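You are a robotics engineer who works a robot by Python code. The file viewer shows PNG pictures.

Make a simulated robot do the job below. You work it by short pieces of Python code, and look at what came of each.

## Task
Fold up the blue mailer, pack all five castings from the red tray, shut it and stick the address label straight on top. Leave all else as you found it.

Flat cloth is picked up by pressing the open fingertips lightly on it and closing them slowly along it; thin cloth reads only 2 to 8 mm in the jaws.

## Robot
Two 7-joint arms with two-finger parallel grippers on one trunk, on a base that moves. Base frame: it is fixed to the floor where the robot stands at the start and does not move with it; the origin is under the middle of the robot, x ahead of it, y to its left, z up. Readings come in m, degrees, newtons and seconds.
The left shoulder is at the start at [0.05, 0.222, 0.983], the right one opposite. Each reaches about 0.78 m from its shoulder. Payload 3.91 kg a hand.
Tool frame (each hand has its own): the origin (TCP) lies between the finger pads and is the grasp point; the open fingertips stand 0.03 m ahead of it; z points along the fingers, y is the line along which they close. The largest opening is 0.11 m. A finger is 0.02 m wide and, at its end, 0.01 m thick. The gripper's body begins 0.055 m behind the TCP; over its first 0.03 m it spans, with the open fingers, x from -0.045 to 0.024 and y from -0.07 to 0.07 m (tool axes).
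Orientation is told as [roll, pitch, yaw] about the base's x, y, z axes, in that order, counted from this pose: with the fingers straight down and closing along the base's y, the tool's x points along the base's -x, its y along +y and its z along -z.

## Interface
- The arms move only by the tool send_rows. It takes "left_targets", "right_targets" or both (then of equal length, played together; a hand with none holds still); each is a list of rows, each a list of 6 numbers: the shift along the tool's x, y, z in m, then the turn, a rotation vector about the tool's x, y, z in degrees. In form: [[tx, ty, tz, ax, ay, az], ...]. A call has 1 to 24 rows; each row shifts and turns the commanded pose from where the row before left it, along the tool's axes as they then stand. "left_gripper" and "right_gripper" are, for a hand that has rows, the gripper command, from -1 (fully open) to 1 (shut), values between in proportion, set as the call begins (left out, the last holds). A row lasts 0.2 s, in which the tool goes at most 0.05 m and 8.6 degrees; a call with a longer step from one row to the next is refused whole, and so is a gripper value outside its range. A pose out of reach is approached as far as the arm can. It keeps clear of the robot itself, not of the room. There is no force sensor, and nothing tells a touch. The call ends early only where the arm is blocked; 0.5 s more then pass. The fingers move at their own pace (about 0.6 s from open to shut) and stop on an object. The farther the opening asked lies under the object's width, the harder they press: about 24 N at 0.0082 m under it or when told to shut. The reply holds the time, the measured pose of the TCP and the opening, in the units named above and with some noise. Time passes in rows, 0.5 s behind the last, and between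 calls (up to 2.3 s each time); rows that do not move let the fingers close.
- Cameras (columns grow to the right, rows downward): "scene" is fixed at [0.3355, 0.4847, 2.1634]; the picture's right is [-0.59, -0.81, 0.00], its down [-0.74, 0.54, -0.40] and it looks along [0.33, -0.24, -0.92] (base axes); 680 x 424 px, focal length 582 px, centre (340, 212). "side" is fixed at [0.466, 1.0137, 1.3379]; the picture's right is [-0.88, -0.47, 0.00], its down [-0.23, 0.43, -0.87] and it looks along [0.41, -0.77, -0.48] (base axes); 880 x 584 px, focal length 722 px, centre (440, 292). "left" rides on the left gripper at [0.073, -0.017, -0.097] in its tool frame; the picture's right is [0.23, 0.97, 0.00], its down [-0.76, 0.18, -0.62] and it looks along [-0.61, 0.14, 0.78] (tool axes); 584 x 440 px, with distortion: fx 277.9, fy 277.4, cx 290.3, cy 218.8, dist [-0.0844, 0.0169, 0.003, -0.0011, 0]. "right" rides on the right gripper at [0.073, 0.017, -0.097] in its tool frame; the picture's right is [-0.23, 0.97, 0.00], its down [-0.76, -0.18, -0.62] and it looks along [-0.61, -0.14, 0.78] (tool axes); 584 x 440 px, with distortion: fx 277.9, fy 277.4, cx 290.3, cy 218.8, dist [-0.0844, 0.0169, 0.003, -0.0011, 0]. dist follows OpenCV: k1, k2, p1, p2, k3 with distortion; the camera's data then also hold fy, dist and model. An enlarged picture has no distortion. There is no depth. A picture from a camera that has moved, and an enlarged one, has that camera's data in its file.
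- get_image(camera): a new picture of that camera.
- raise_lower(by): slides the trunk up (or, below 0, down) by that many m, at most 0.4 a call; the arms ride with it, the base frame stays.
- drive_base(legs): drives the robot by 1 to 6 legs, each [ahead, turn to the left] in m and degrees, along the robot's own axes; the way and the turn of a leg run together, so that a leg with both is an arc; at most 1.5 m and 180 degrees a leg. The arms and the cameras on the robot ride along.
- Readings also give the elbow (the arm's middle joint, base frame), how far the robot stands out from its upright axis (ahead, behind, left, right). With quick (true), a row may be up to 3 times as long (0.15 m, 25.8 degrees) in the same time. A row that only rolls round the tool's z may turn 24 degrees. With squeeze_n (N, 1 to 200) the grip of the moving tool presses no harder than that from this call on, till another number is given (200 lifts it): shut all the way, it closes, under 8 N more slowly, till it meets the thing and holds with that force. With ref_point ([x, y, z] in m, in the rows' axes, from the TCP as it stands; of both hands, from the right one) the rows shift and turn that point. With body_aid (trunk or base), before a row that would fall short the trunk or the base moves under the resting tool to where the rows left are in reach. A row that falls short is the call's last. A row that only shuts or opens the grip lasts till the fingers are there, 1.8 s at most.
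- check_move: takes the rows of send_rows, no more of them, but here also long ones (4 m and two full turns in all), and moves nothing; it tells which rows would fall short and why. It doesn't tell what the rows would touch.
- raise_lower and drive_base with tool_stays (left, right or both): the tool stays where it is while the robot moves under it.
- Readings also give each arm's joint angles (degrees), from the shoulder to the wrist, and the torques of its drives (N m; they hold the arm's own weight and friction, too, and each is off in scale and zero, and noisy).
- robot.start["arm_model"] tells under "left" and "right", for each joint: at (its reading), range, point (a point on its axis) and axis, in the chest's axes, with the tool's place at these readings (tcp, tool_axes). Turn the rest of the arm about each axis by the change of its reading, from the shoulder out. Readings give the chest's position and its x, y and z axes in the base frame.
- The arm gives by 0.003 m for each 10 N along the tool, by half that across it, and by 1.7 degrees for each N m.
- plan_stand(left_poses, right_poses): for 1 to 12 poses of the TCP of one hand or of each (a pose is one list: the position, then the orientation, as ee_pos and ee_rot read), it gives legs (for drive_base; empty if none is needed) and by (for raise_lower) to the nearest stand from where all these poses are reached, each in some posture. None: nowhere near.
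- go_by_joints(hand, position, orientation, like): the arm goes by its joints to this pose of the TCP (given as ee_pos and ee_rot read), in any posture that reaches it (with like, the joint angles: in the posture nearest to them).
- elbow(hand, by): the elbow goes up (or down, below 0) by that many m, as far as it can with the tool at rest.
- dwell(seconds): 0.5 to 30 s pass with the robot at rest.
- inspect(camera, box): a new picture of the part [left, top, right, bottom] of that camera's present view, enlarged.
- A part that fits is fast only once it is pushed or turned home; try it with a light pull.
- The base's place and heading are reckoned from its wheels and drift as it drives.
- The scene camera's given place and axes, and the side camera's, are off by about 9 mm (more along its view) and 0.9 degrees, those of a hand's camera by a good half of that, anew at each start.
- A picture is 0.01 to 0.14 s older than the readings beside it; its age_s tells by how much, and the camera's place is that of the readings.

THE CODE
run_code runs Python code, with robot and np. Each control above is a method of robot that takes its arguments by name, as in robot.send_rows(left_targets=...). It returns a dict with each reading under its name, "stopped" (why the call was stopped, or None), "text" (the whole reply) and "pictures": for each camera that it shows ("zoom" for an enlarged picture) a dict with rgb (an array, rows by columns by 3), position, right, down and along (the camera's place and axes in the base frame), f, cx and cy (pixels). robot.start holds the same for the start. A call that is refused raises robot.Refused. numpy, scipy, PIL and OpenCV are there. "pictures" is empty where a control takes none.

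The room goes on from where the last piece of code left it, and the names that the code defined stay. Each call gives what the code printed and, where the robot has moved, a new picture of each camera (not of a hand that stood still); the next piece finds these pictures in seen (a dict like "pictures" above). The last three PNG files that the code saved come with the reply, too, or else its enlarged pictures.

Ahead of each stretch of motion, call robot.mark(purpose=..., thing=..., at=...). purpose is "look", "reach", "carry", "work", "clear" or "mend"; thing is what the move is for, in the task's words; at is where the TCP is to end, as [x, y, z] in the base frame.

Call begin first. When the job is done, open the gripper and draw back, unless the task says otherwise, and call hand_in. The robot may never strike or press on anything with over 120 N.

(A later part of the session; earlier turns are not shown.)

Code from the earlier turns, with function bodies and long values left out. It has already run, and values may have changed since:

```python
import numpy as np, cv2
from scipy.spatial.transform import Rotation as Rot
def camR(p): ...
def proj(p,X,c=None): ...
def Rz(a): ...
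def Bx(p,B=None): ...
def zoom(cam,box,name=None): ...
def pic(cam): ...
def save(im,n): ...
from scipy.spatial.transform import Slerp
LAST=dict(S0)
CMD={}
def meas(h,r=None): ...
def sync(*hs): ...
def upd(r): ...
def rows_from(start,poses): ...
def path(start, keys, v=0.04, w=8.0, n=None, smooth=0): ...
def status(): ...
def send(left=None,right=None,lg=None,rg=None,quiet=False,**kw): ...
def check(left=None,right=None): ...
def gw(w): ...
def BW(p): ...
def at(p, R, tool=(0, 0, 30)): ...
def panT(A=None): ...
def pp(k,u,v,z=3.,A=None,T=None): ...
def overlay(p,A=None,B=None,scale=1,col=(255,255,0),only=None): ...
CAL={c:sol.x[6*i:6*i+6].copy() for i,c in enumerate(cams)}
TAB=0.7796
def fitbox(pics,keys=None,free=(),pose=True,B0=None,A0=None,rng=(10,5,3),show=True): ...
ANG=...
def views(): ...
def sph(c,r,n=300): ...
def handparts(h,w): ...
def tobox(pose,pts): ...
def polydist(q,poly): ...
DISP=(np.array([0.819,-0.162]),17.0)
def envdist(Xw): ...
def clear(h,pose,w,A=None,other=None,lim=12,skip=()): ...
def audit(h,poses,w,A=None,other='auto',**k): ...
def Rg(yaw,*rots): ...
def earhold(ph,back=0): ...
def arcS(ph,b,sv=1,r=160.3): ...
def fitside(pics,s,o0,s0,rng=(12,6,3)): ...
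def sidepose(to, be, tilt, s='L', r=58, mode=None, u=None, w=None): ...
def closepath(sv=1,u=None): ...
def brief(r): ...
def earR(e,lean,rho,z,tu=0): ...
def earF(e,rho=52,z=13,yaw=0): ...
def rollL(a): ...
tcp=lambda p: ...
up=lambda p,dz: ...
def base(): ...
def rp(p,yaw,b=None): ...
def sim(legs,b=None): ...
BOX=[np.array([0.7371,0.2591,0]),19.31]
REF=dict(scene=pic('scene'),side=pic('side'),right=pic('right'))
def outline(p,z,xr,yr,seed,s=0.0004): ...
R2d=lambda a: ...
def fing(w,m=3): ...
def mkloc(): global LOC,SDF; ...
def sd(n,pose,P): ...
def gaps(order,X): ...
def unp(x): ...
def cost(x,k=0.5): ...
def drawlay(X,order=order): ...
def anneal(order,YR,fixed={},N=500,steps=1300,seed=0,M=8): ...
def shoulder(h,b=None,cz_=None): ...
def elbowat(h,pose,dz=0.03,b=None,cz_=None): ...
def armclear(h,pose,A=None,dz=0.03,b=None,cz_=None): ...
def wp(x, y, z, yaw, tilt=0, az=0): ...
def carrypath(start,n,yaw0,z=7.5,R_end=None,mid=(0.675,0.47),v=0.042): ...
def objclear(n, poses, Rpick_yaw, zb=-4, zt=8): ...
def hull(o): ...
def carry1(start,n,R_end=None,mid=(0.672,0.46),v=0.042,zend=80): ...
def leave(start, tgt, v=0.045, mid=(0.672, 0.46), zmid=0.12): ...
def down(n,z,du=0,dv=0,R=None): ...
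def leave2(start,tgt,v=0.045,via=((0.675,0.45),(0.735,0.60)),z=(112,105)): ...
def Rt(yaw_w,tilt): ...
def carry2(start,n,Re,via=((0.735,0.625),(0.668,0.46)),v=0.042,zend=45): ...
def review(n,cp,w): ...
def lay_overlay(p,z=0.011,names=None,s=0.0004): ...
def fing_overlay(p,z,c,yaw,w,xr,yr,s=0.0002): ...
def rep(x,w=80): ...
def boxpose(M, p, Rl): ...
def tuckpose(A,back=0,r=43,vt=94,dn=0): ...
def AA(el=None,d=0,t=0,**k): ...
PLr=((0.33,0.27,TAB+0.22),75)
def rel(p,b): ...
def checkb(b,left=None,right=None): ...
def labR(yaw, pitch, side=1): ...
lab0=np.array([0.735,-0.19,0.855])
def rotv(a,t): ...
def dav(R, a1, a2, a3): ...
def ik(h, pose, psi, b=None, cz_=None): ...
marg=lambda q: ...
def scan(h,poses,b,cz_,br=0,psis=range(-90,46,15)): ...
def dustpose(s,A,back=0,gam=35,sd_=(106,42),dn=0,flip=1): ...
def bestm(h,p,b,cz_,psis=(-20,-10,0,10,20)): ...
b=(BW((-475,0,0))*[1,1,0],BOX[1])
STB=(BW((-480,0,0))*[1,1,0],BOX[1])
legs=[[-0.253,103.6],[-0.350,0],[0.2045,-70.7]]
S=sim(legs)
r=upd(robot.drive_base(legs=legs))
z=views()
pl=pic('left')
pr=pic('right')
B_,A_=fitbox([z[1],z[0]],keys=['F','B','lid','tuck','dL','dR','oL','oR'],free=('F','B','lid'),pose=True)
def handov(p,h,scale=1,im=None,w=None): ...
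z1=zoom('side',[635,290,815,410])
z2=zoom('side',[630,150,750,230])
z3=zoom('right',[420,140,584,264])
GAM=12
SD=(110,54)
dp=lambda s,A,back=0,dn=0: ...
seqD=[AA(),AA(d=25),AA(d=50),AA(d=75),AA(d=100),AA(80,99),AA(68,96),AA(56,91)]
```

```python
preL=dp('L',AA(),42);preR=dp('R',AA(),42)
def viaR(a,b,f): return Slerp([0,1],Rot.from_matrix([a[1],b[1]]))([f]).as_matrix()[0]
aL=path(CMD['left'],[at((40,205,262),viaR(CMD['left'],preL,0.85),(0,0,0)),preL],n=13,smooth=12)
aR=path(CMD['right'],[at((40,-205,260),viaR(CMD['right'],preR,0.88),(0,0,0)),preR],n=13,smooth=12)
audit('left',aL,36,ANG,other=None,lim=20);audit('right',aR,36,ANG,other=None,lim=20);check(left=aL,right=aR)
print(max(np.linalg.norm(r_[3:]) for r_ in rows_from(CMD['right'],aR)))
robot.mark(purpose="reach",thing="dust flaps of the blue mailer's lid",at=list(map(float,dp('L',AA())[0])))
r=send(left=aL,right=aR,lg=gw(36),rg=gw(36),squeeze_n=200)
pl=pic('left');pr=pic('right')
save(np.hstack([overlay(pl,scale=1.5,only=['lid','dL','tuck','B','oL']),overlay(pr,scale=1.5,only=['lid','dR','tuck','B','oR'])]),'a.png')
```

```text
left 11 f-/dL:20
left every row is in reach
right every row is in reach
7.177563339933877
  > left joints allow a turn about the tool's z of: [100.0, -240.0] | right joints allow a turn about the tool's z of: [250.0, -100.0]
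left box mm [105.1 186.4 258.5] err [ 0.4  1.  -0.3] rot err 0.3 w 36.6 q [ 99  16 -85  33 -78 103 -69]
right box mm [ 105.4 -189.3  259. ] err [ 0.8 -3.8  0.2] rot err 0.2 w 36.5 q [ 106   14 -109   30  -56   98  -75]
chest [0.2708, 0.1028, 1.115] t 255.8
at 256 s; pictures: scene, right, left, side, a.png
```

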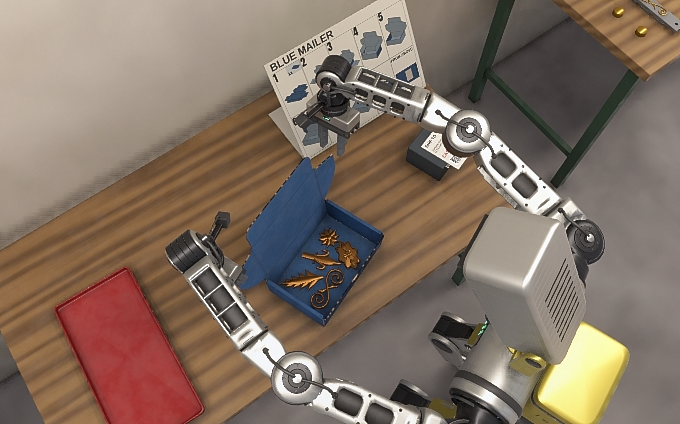

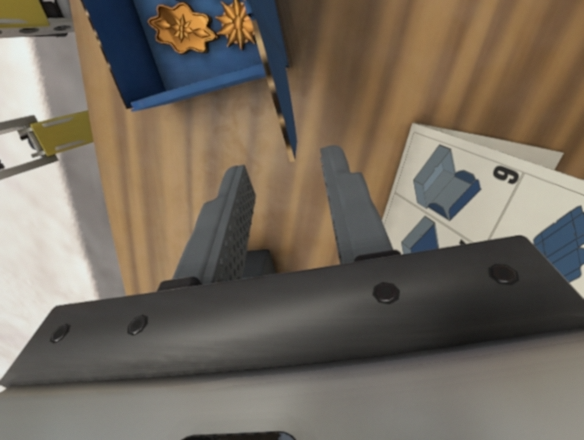

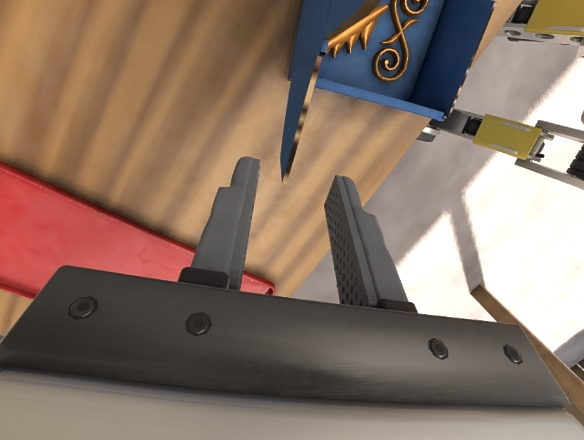

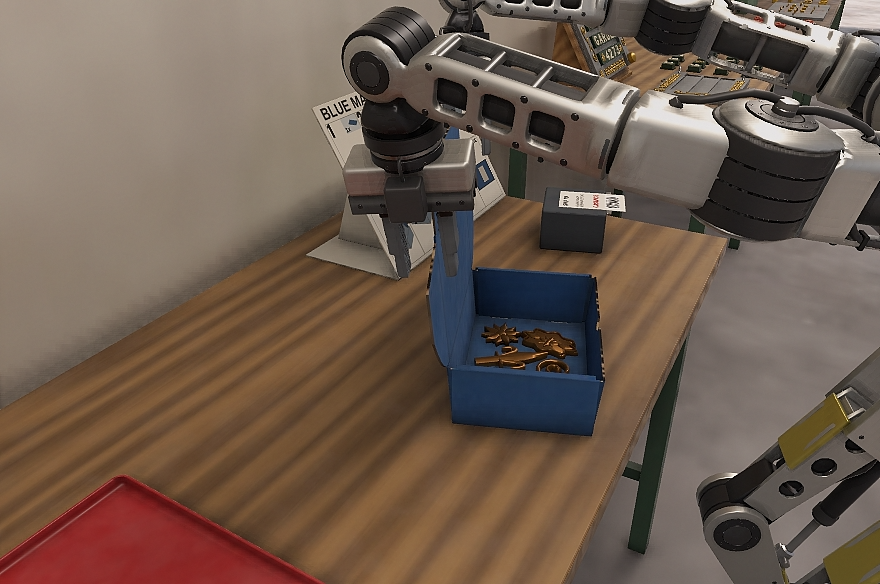

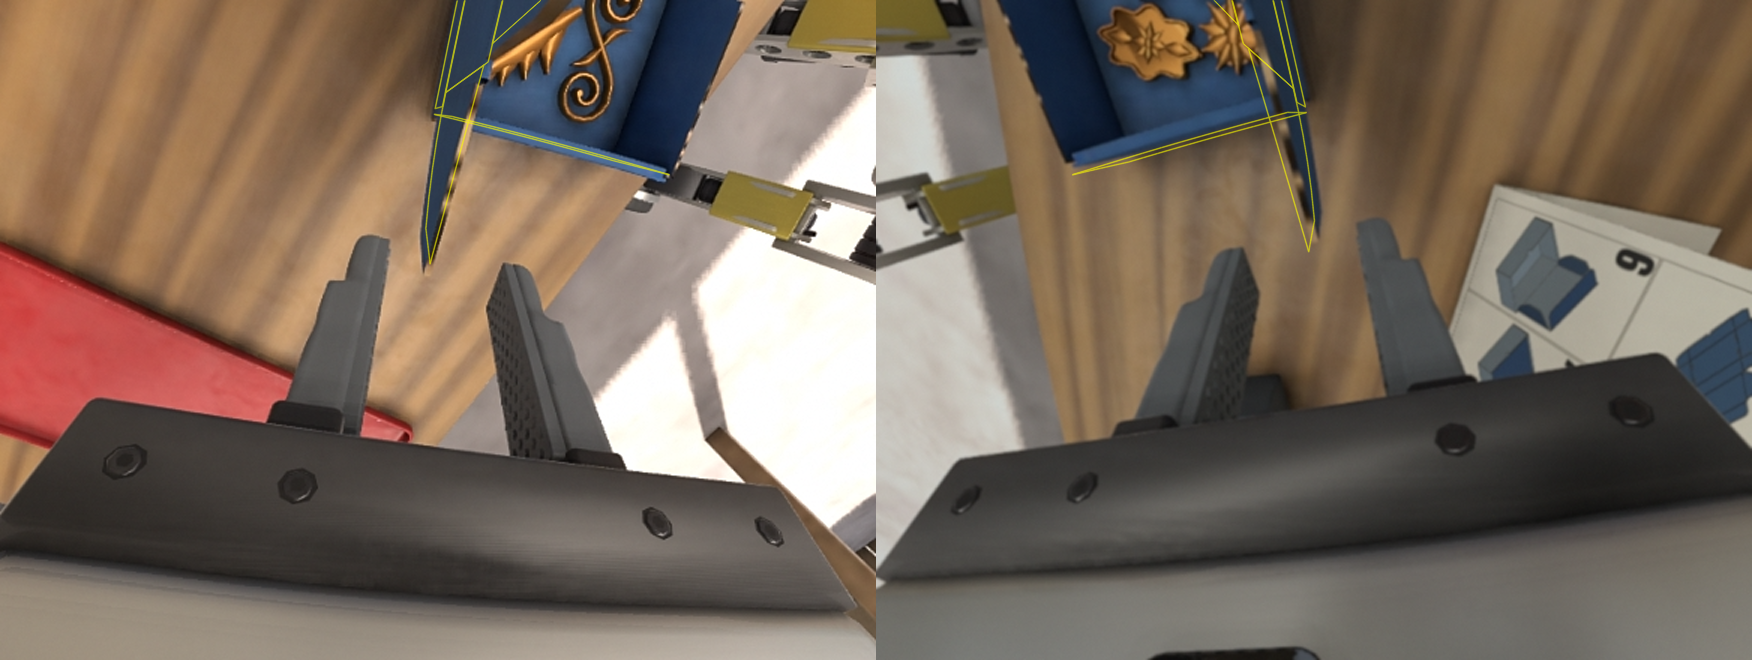

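```python
zl=zoom('left',[240,30,400,200]);zr=zoom('right',[180,10,340,180])
save(np.hstack([overlay(zl,only=['lid','dL','tuck','B','oL','sL']),overlay(zr,only=['lid','dR','tuck','B','oR','sR'])]),'a.png')
for nm,p,h in(('L',zl,'left'),('R',zr,'right')):
    print(nm,((Bx(p['position'])-[0,0,TAB])*1000).round(1),((Bx(meas(h)[0]+meas(h)[1]@np.array([0.073,-0.017 if h=='left' else 0.017,-0.097]))-[0,0,TAB])*1000).round(1))
for ps_,ks in(([pl],['dL','oL','F','B']),([pr],['dR','oR','F','B']),([pl,pr],['dL','dR','oL','oR','F','B'])):
    fitbox(ps_,keys=ks,free=(),pose=True)
```

```text
L [131.9 136.4 367.9] [132.8 135.1 366.3]
R [ 133.9 -138.   366.4] [ 132.8 -138.3  367. ]
fit [0.7367 0.265 ] 19.43 {} n [64] med 0.28
fit [0.7409 0.2651] 18.81 {} n [73] med 0.23
fit [0.7379 0.2653] 19.9 {} n [64, 61] med 0.57
at 256 s; pictures: a.png
```

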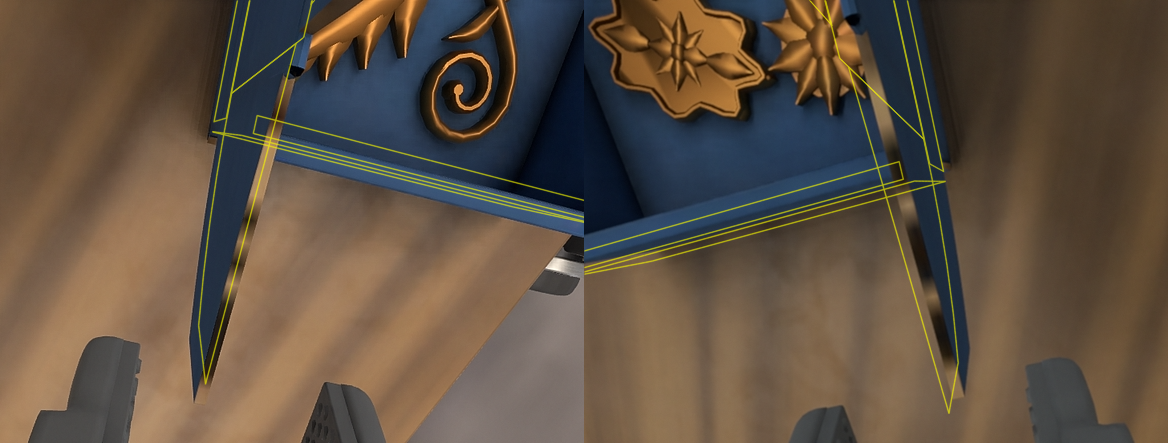

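```python
z1=zoom('scene',[205,245,285,295]);z2=zoom('scene',[305,120,385,170]);z3=zoom('side',[380,200,500,290])
save(np.hstack([handov(z1,'left'),handov(z2,'right')]),'a.png');save(handov(z3,'left'),'b.png')
```

```text
at 256 s; pictures: a.png, b.png
```

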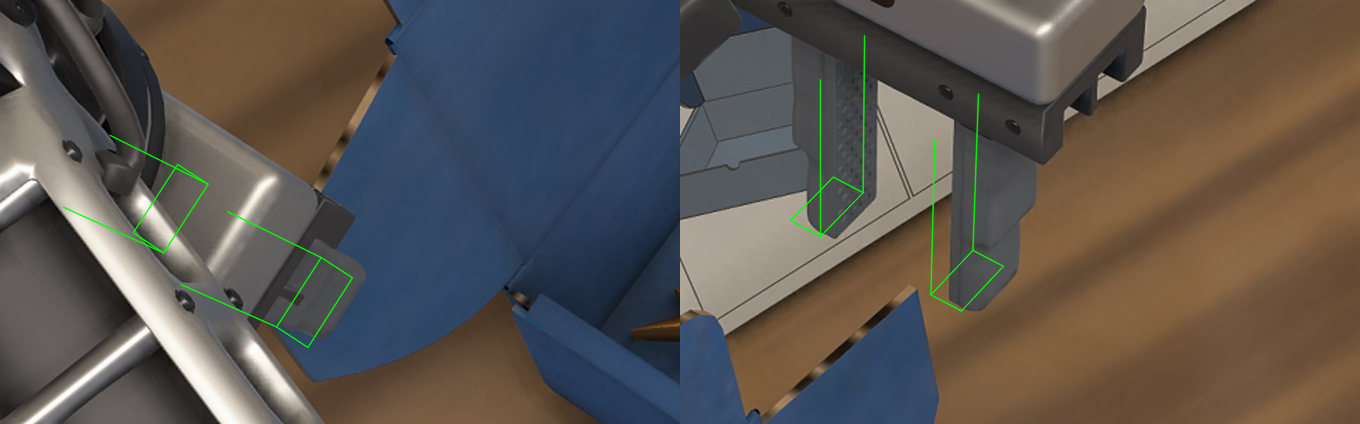

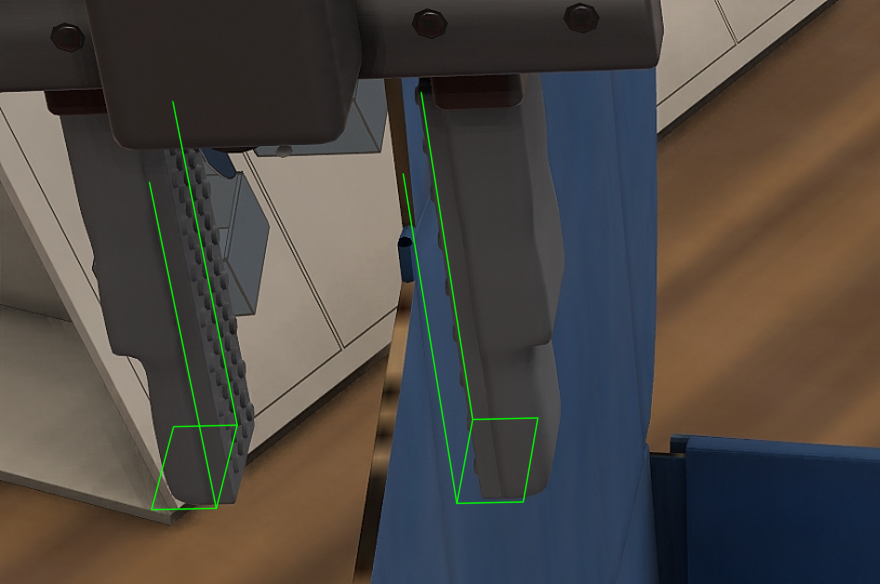

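```python
def drift(d):
    global BOX,DISP,lab0
    d=np.array([*d,0.])
    for c in('scene','side'): CAL[c]=CAL[c].copy();CAL[c][:3]+=camR(REF[c]).T@d
    BOX=[BOX[0]+d,BOX[1]];DISP=(np.array(DISP[0])+d[:2],DISP[1]);lab0=lab0+d
drift((0.0013,0.0052));print(BOX)
gL=dp('L',AA());gR=dp('R',AA())
iL_=[dp('L',AA(),b) for b in(30,16,5,0)];iR_=[dp('R',AA(),b) for b in(30,16,5,0)]
r=send(left=iL_,right=iR_)
zl=zoom('left',[220,70,380,230]);zr=zoom('right',[210,60,370,220])
save(np.hstack([overlay(zl,only=['lid','dL','tuck']),overlay(zr,only=['lid','dR','tuck'])]),'a.png')
z1=zoom('scene',[205,245,285,295]);z2=zoom('scene',[295,135,375,185]);z3=zoom('side',[380,230,500,320])
save(np.hstack([overlay(dict(z1,rgb=handov(z1,'left')),only=['dL']),overlay(dict(z2,rgb=handov(z2,'right')),only=['dR'])]),'b.png');save(overlay(dict(z3,rgb=handov(z3,'left')),only=['dL']),'c.png')
```

```text
[array([0.7384, 0.2643, 0.    ]), 19.31]
  > left joints allow a turn about the tool's z of: [100.0, -240.0] | right joints allow a turn about the tool's z of: [250.0, -100.0]
left box mm [101.2 177.3 219.2] err [0.4 0.6 1.3] rot err 0.3 w 36.6 q [ 95  19 -85  38 -79  99 -67]
right box mm [ 102.1 -178.1  218.2] err [ 1.3 -1.3  0.3] rot err 0.4 w 36.5 q [ 103   16 -109   36  -57   92  -71]
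chest [0.2709, 0.1027, 1.115] t 256.9
at 257 s; pictures: scene, right, left, side, a.png, b.png, c.png
```

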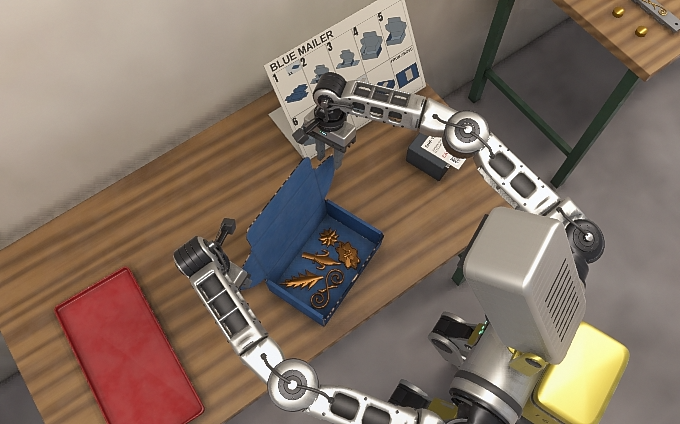

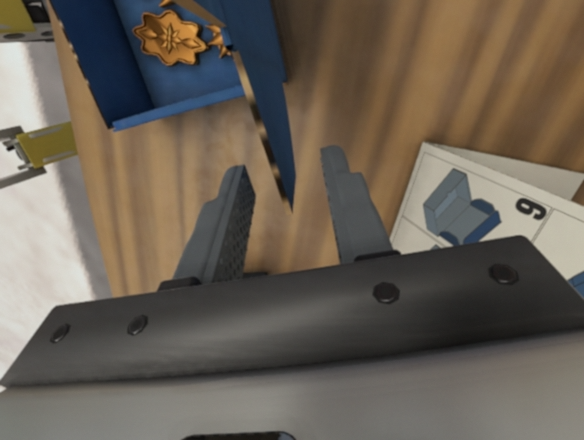

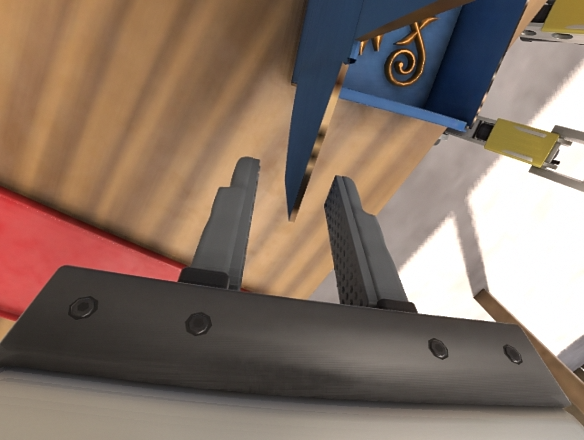

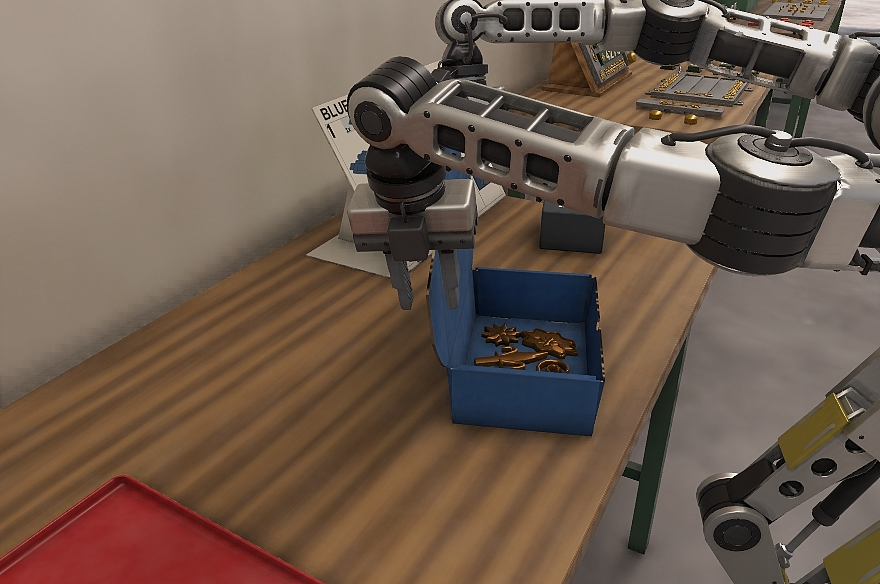

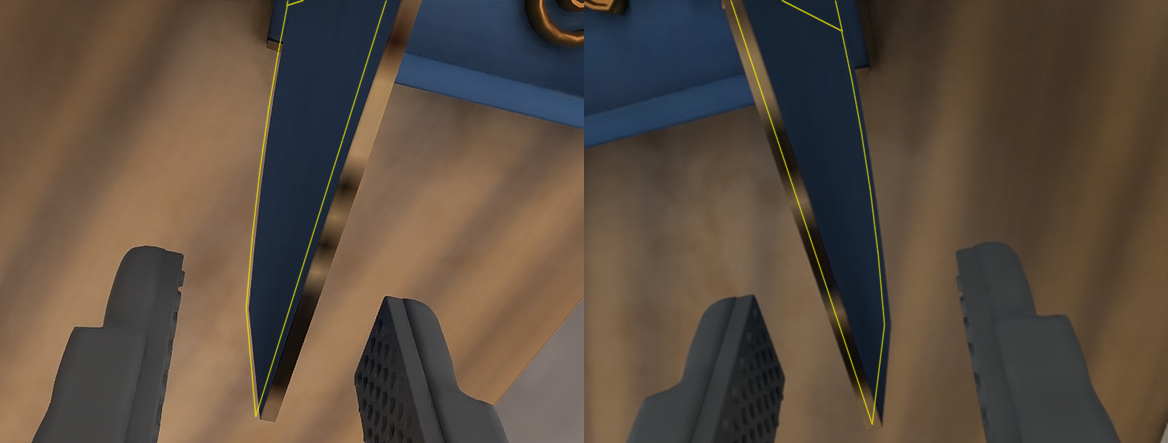

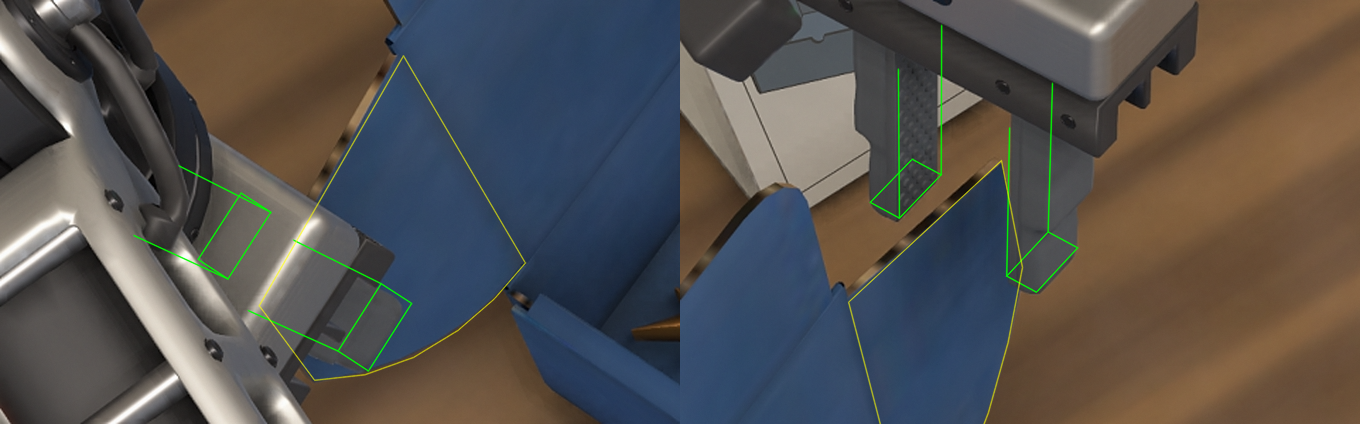

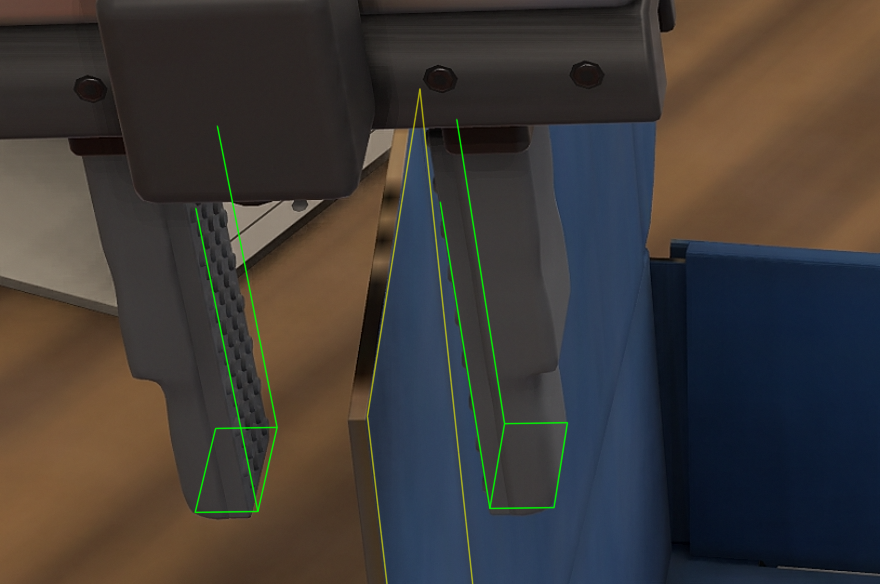

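```python
r=send(left=[gL],right=[gR],lg=1,rg=1,squeeze_n=200)
assert LAST['left_width']<0.005 and LAST['right_width']<0.005,(LAST['left_width'],LAST['right_width'])
ds=[3,9,16.5,24.5,32.5,40.5,48.5,56.5,64.5,72.5,80.5,88,94,98]
fL=[dp('L',AA(d=d)) for d in ds];fR=[dp('R',AA(d=d)) for d in ds]
audit('left',fL,3,[AA(d=d) for d in ds],other=[(p,3) for p in fR],lim=14,skip=('dL',))
robot.mark(purpose="work",thing="fold both dust flaps of the blue mailer's lid in",at=list(map(float,fL[-1][0])))
r=send(left=fL,right=fR)
A=AA(d=98);z=views();pl=pic('left');pr=pic('right')
save(overlay(z[0],A),'a.png');save(overlay(z[1],A,scale=1.5),'b.png');save(np.hstack([overlay(pl,A,scale=1.4),overlay(pr,A,scale=1.4)]),'c.png')
```

```text
> left joints allow a turn about the tool's z of: [100.0, -240.0] | right joints allow a turn about the tool's z of: [250.0, -100.0]
left box mm [101.2 177.5 219.1] err [0.4 0.8 1.2] rot err 0.4 w 1.8 q [ 95  19 -85  39 -79  99 -67]
right box mm [ 101.8 -177.9  218.2] err [ 1.  -1.1  0.3] rot err 0.3 w 2.1 q [ 103   16 -109   35  -57   93  -72]
chest [0.2708, 0.1028, 1.115] t 257.4
  > left joints allow a turn about the tool's z of: [230.0, -110.0] | right joints allow a turn about the tool's z of: [120.0, -230.0]
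left box mm [ 40.8 108.5 225.1] err [-0.6  0.4  1.5] rot err 0.2 w 1.8 q [101  24 -92  76 -87  92  61]
right box mm [  41.1 -109.5  225.7] err [-0.3 -1.3  2.1] rot err 0.1 w 2.1 q [ 121   16 -126   75  -60   72   54]
chest [0.2705, 0.1028, 1.1147] t 260.6
at 261 s; pictures: scene, right, left, side, a.png, b.png, c.png
```

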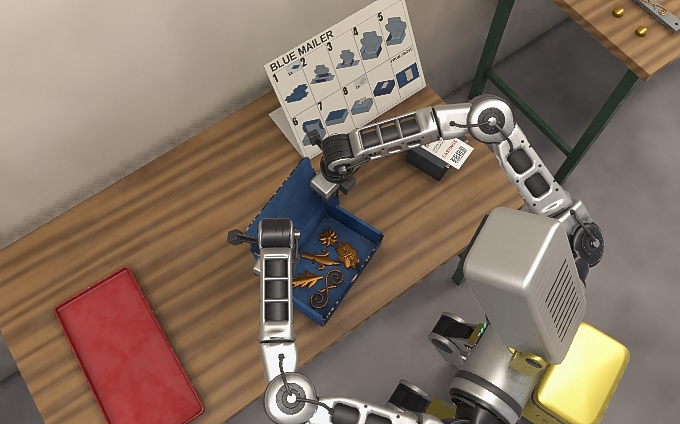

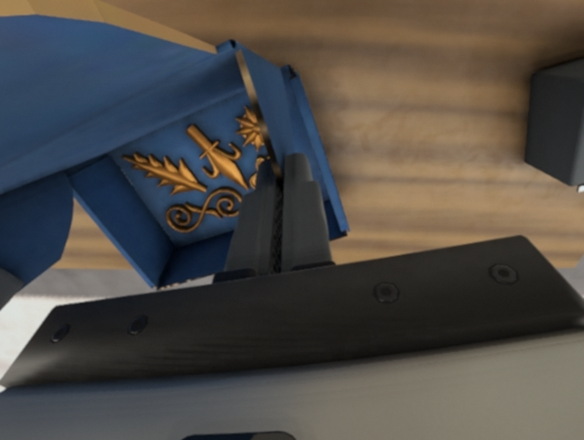

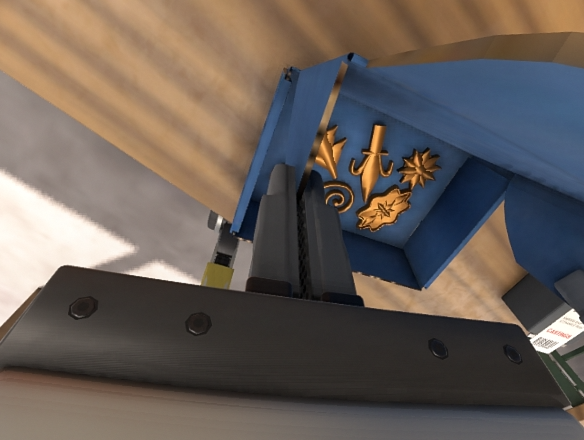

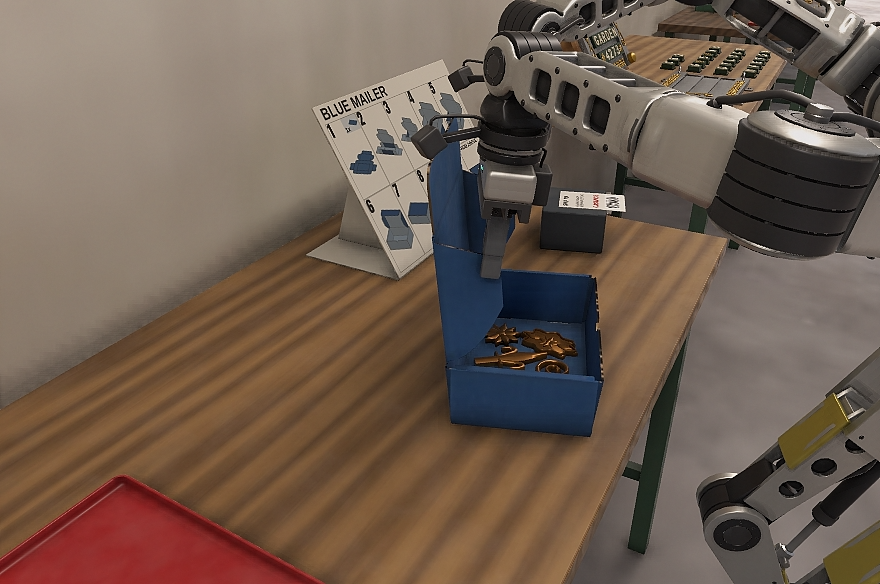

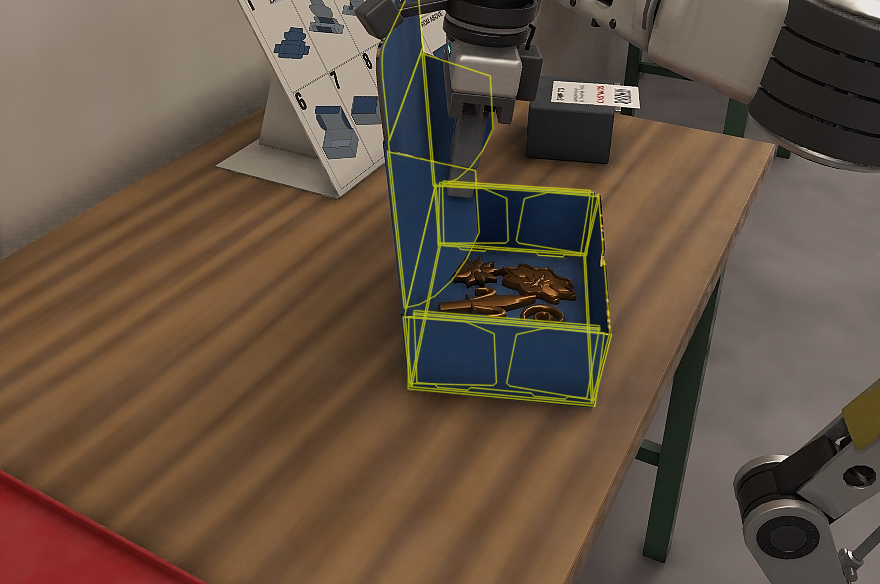

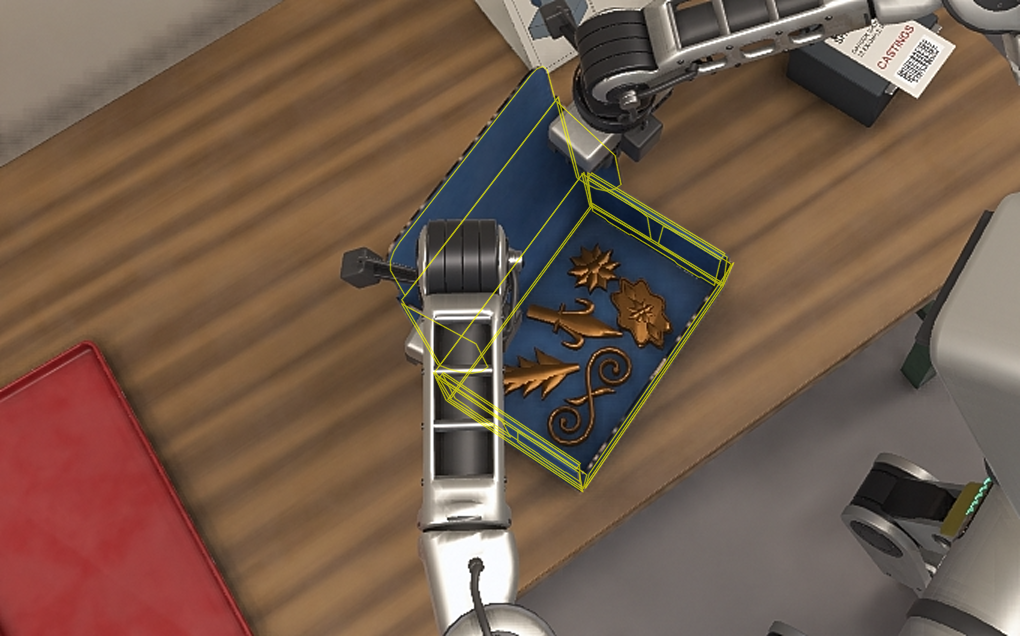

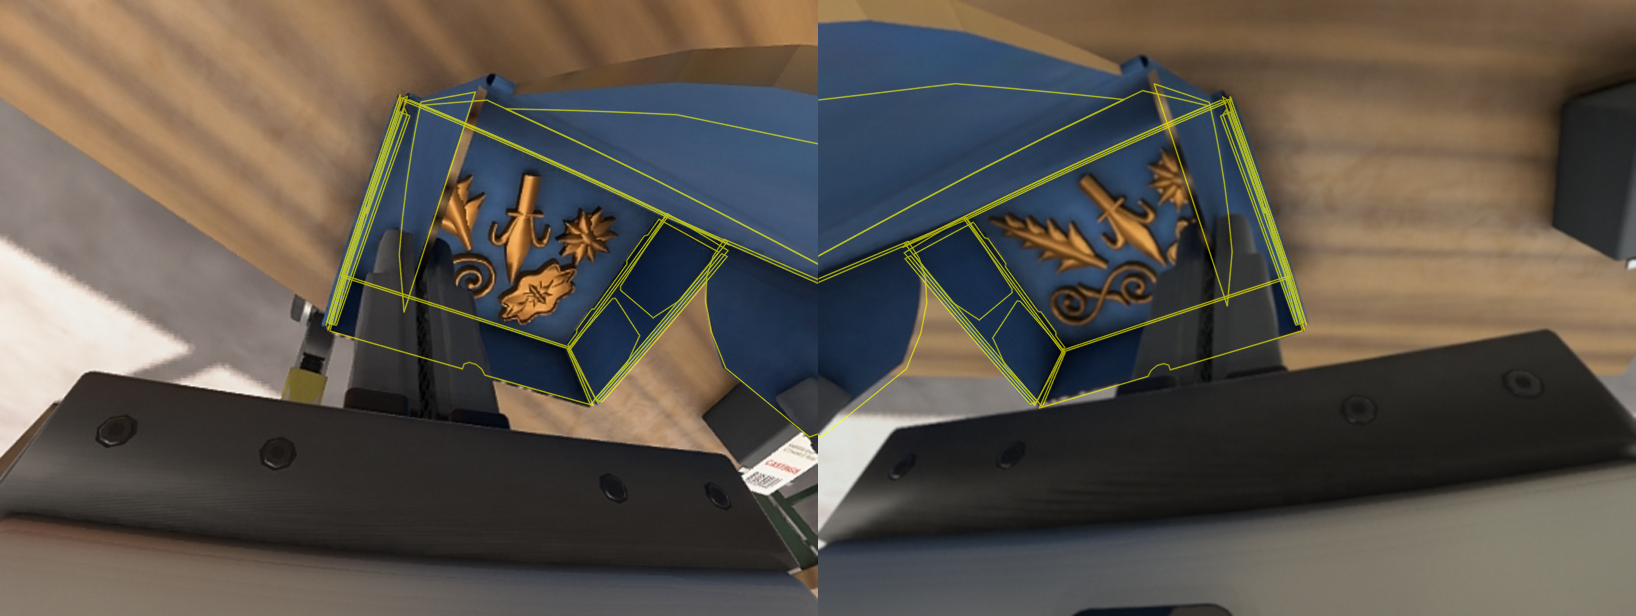

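```python
els=[93,88,82,75.5,69,62.5,57,53.5,52];dd=[98,98,97.5,96.5,95,93.5,92,91,90.5]
As=[AA(e,d) for e,d in zip(els,dd)]
lL=[dp('L',A) for A in As];lR=[dp('R',A) for A in As]
check(left=lL+[dp('L',As[-1],20),dp('L',As[-1],35)],right=lR+[dp('R',As[-1],20),dp('R',As[-1],35)])
audit('left',lL,3,As,other=[(p,3) for p in lR],lim=14,skip=('dL',))
print(LAST['left_elbow'],LAST['right_elbow'])
for h,ps in(('left',lL),('right',lR)): scan(h,[ps[3],ps[5],ps[-1],dp(h[0].upper(),As[-1],35)],None,None,0,range(-30,46,10))
```

```text
left every row is in reach
right every row is in reach
[0.477, 0.5128, 1.1693] [0.651, -0.0713, 1.252]
 0    6  13  20  27  35  35  26  16 (array([ 104,   34, -100,  109, -106,   79,   84]), array([0.43, 0.55, 1.17]))
 1   11  16  20  20  20  20  20  14 (array([  77,   38,  -79,  123, -136,   93,   84]), array([0.42, 0.57, 1.06]))
 2    0   4   8  12  13  13  13  10 (array([  94,   39, -108,  131, -148,   83,  103]), array([0.42, 0.57, 1.13]))
 3    1   7   7   7   7   7   7   7 (array([  73,   41,  -83,  137, -152,   98,   89]), array([0.4 , 0.57, 1.05]))
 0    7  13  20  28  35  35  26  16 (array([ 103,   34, -100,  108, -106,   79,   83]), array([ 0.68, -0.15,  1.17]))
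 1   11  16  21  21  21  21  21  14 (array([  77,   38,  -79,  123, -136,   92,   83]), array([ 0.67, -0.17,  1.06]))
 2    0   4   8  12  13  13  13  10 (array([  94,   39, -108,  130, -149,   82,  102]), array([ 0.68, -0.18,  1.13]))
 3    1   7   7   7   7   7   7   7 (array([  73,   41,  -83,  137, -152,   97,   88]), array([ 0.66, -0.19,  1.05]))
at 261 s; pictures: scene, side
```

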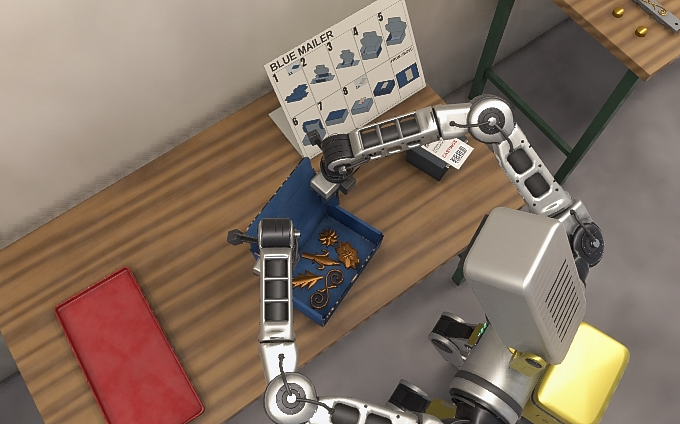

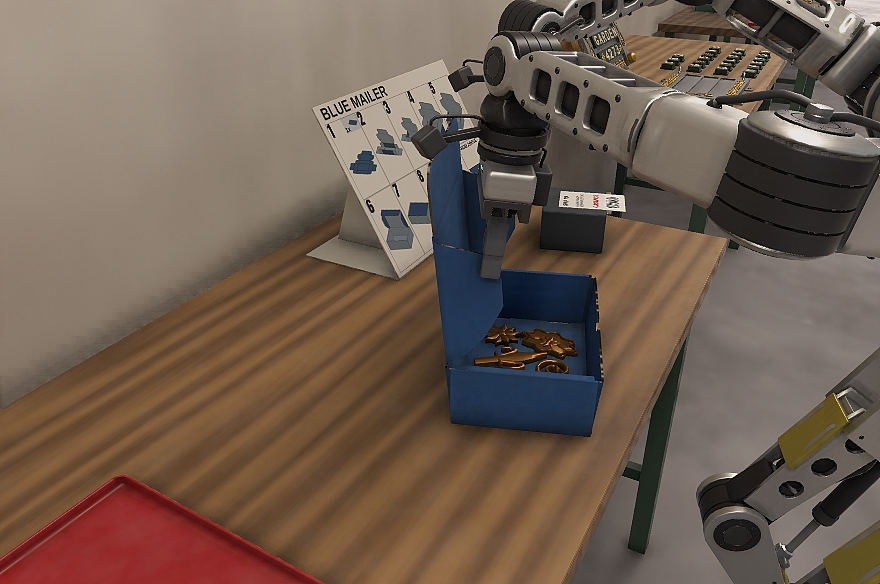

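```python
robot.mark(purpose="work",thing="lower the blue mailer's lid with its dust flaps inside the side walls",at=list(map(float,lL[-1][0])))
r=send(left=lL,right=lR)
A=As[-1];z=views();pl=pic('left');pr=pic('right')
B_,A_=fitbox([z[1],z[0]],keys=['F','B','lid','tuck','oL','oR'],free=('F','B','lid'),pose=True,A0=A)
save(overlay(z[0],A_,B_),'a.png');save(overlay(z[1],A_,B_,scale=1.5),'b.png');save(np.hstack([overlay(pl,A_,B_,scale=1.4),overlay(pr,A_,B_,scale=1.4)]),'c.png')
print(LAST['left_elbow'],LAST['right_elbow'])
```

```text
> left joints allow a turn about the tool's z of: [310.0, -100.0] | right joints allow a turn about the tool's z of: [100.0, -310.0]
left box mm [-45.1 118.5 153.8] err [0.5 2.5 1.9] rot err 0.7 w 1.8 q [  94   40 -109  131 -149   83  103]
right box mm [ -44.7 -115.6  154.9] err [0.9 0.3 3. ] rot err 0.8 w 2.1 q [ 114   30 -128  130 -144   72  118]
chest [0.2706, 0.103, 1.1144] t 263.0
fit [0.7414 0.2673] 18.48 {'F': np.float64(84.0), 'B': np.float64(85.5), 'lid': np.float64(42.5)} n [118, 167] med 0.22
[0.4185, 0.5749, 1.1267] [0.6702, -0.1394, 1.2096]
at 263 s; pictures: scene, right, left, side, a.png, b.png, c.png
```

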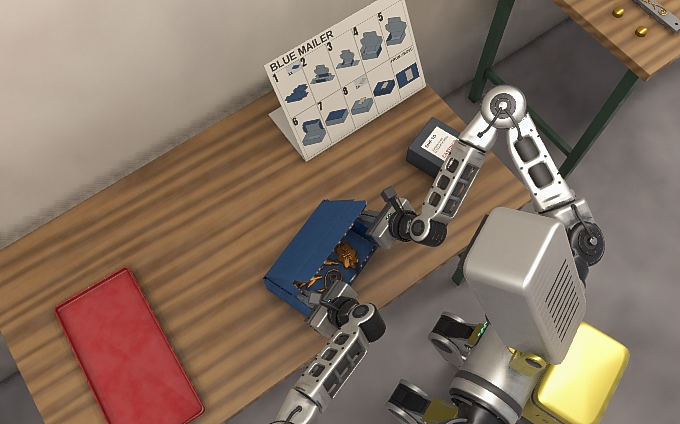

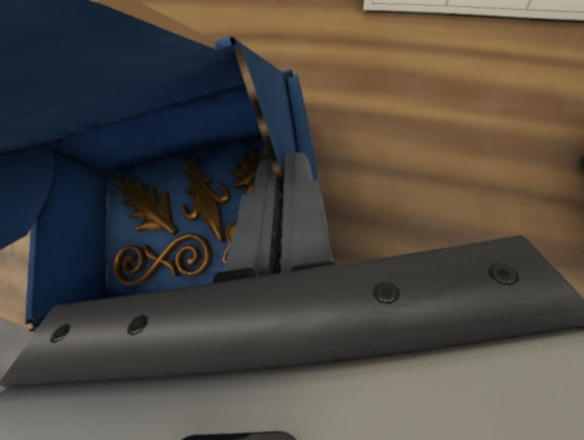

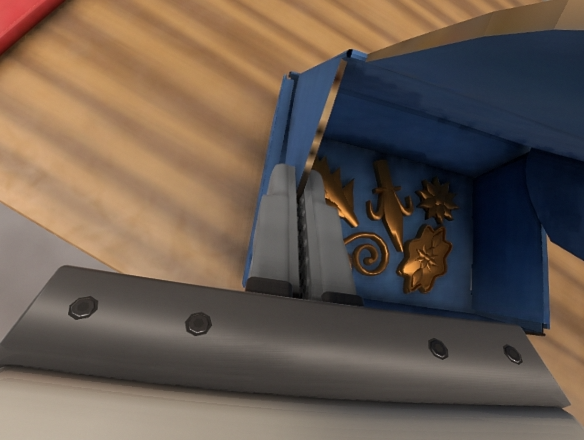

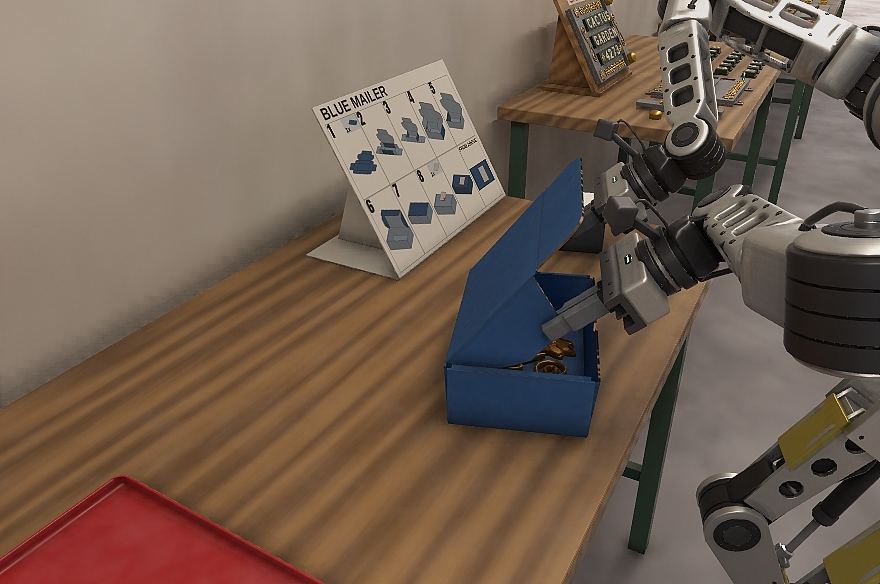

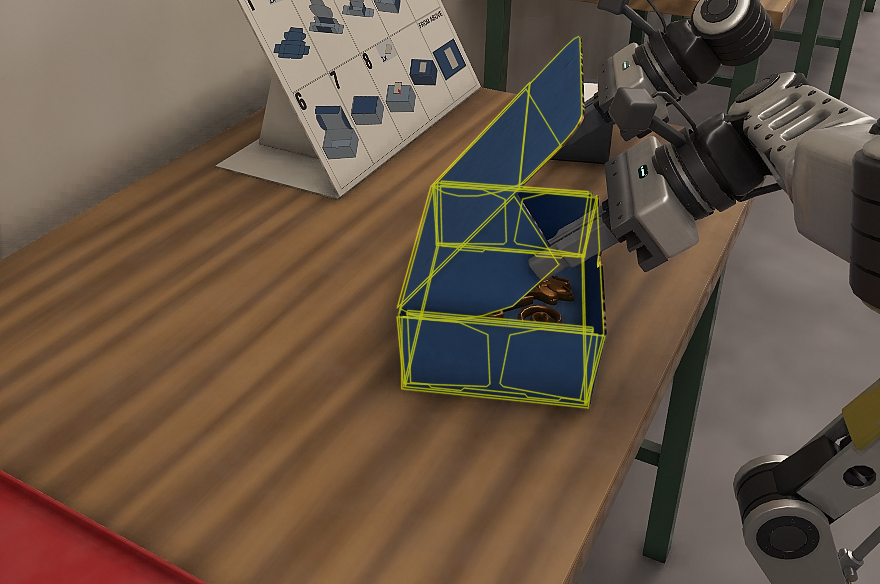

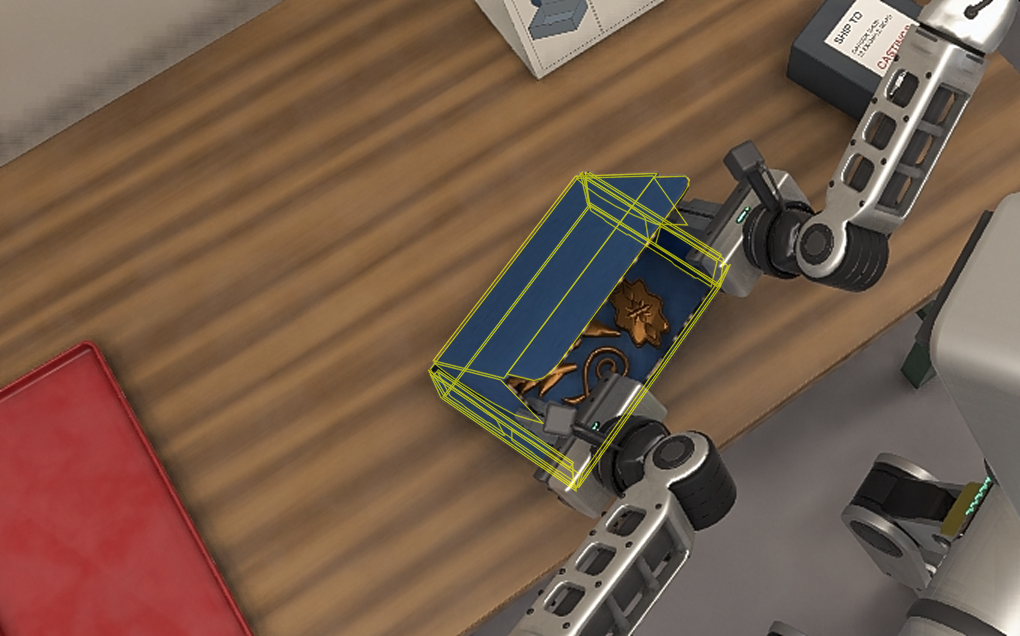

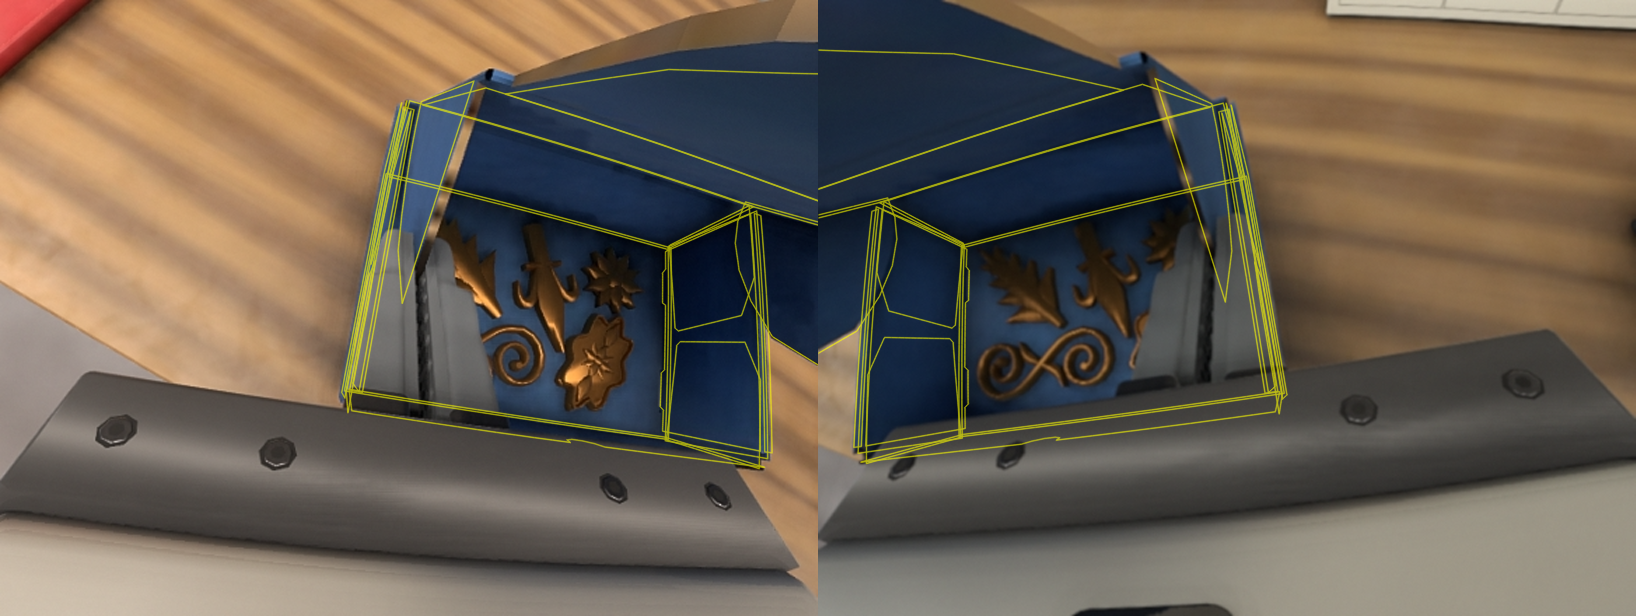

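```python
BOX=B_;ANG.update(F=84.1,B=85.5,lid=42.5,dL=88.5,dR=90.5)
def tuckpose(A,back=0,r=38,vt=97,lag=0):
    x=np.array([-np.cos(np.radians(lag)),0,-np.sin(np.radians(lag))]);z=np.array([0,-1.,0])
    return boxpose(panT(A)['tuck'],np.array([317+r,vt+back,1.5]),np.stack([x,np.cross(z,x),z],1))
def TA(el,t): return dict(ANG,lid=180-ANG['B']-el,tuck=t)
c0=CMD['left'];ax_=-c0[1][:,2];vh=Rz(BOX[1])[:,1]
pre=tuckpose(ANG,35)
def tipP(p): return p[0]+p[1][:,2]*0.03
def PT(t,R): return (t-R[:,2]*0.03,R)
t0=tipP(c0)
k1=(c0[0]+ax_*0.030,c0[1]);k2=PT(t0+ax_*0.042+vh*0.035,viaR(c0,pre,0.10));k3=PT((t0+ax_*0.04+tipP(pre))/2+vh*0.04,viaR(c0,pre,0.55))
p1=[(c0[0]+ax_*0.012,c0[1]),k1]+path(k1,[k2,k3,pre],v=0.03,w=8.3,smooth=3)
print(len(p1));audit('left',p1,[18]*3+[30]*30,ANG,lim=16);check(left=p1)
print([round(bestm('left',p,None,None)) for p in p1])
seqT=[(52,0),(52,20),(50,45),(45,70),(38,88),(30,96),(24,95),(19,93)]
for e,t in seqT:
    A=TA(e,t);L=tuckpose(A,lag=min(4,t/3));print(e,t,tcp(L),'tip',pp('tuck',389,0,0,A).round(1)[[0,2]],bestm('left',L,None,None),[x for x in clear('left',L,2,A,None,lim=10) if x[1]!='tuck'])
print(pp('F',-159,50,3,ANG))
```

```text
18
  left 0 f+/dL:12 f-/dL:3
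  left 1 f-/dL:12
left every row is in reach
[11, 8, 6, 7, 10, 13, 17, 22, 26, 31, 35, 39, 43, 46, 49, 52, 53, 52]
52 0 [-33.5 127.  233.7] tip [-53.3 261.4] 53 []
52 20 [-42.4 127.  223.9] tip [-70.4 243.2] 52 []
50 45 [-52.3 127.  203.6] tip [-86.  208.1] 51 []
45 70 [-59.  127.  174.9] tip [-90.5 161.9] 52 []
38 88 [-61.8 127.  147.4] tip [-84.8 122.3] 54 [('f-', 'dL', 4)]
30 96 [-65.2 127.  123.5] tip [-80.4  93.1] 56 [('f-', 'dL', 2)]
24 95 [-69.6 127.  107.6] tip [-82.1  75.9] 56 [('f-', 'dL', 2)]
19 93 [-72.7 127.   94.2] tip [-83.6  61.9] 55 [('f+', 'F', 7), ('f+', 'eFL', 7), ('f+', 'oL', 4), ('f+', 'sL', 2), ('f+', 'iL', 4), ('f-', 'eFL', 3), ('f-', 'dL', 2), ('f-', 'oL', 1), ('f-', 'sL', 0), ('f-', 'iL', 1)]
[-87.5258  50.      79.241 ]
at 263 s; pictures: scene, side
```

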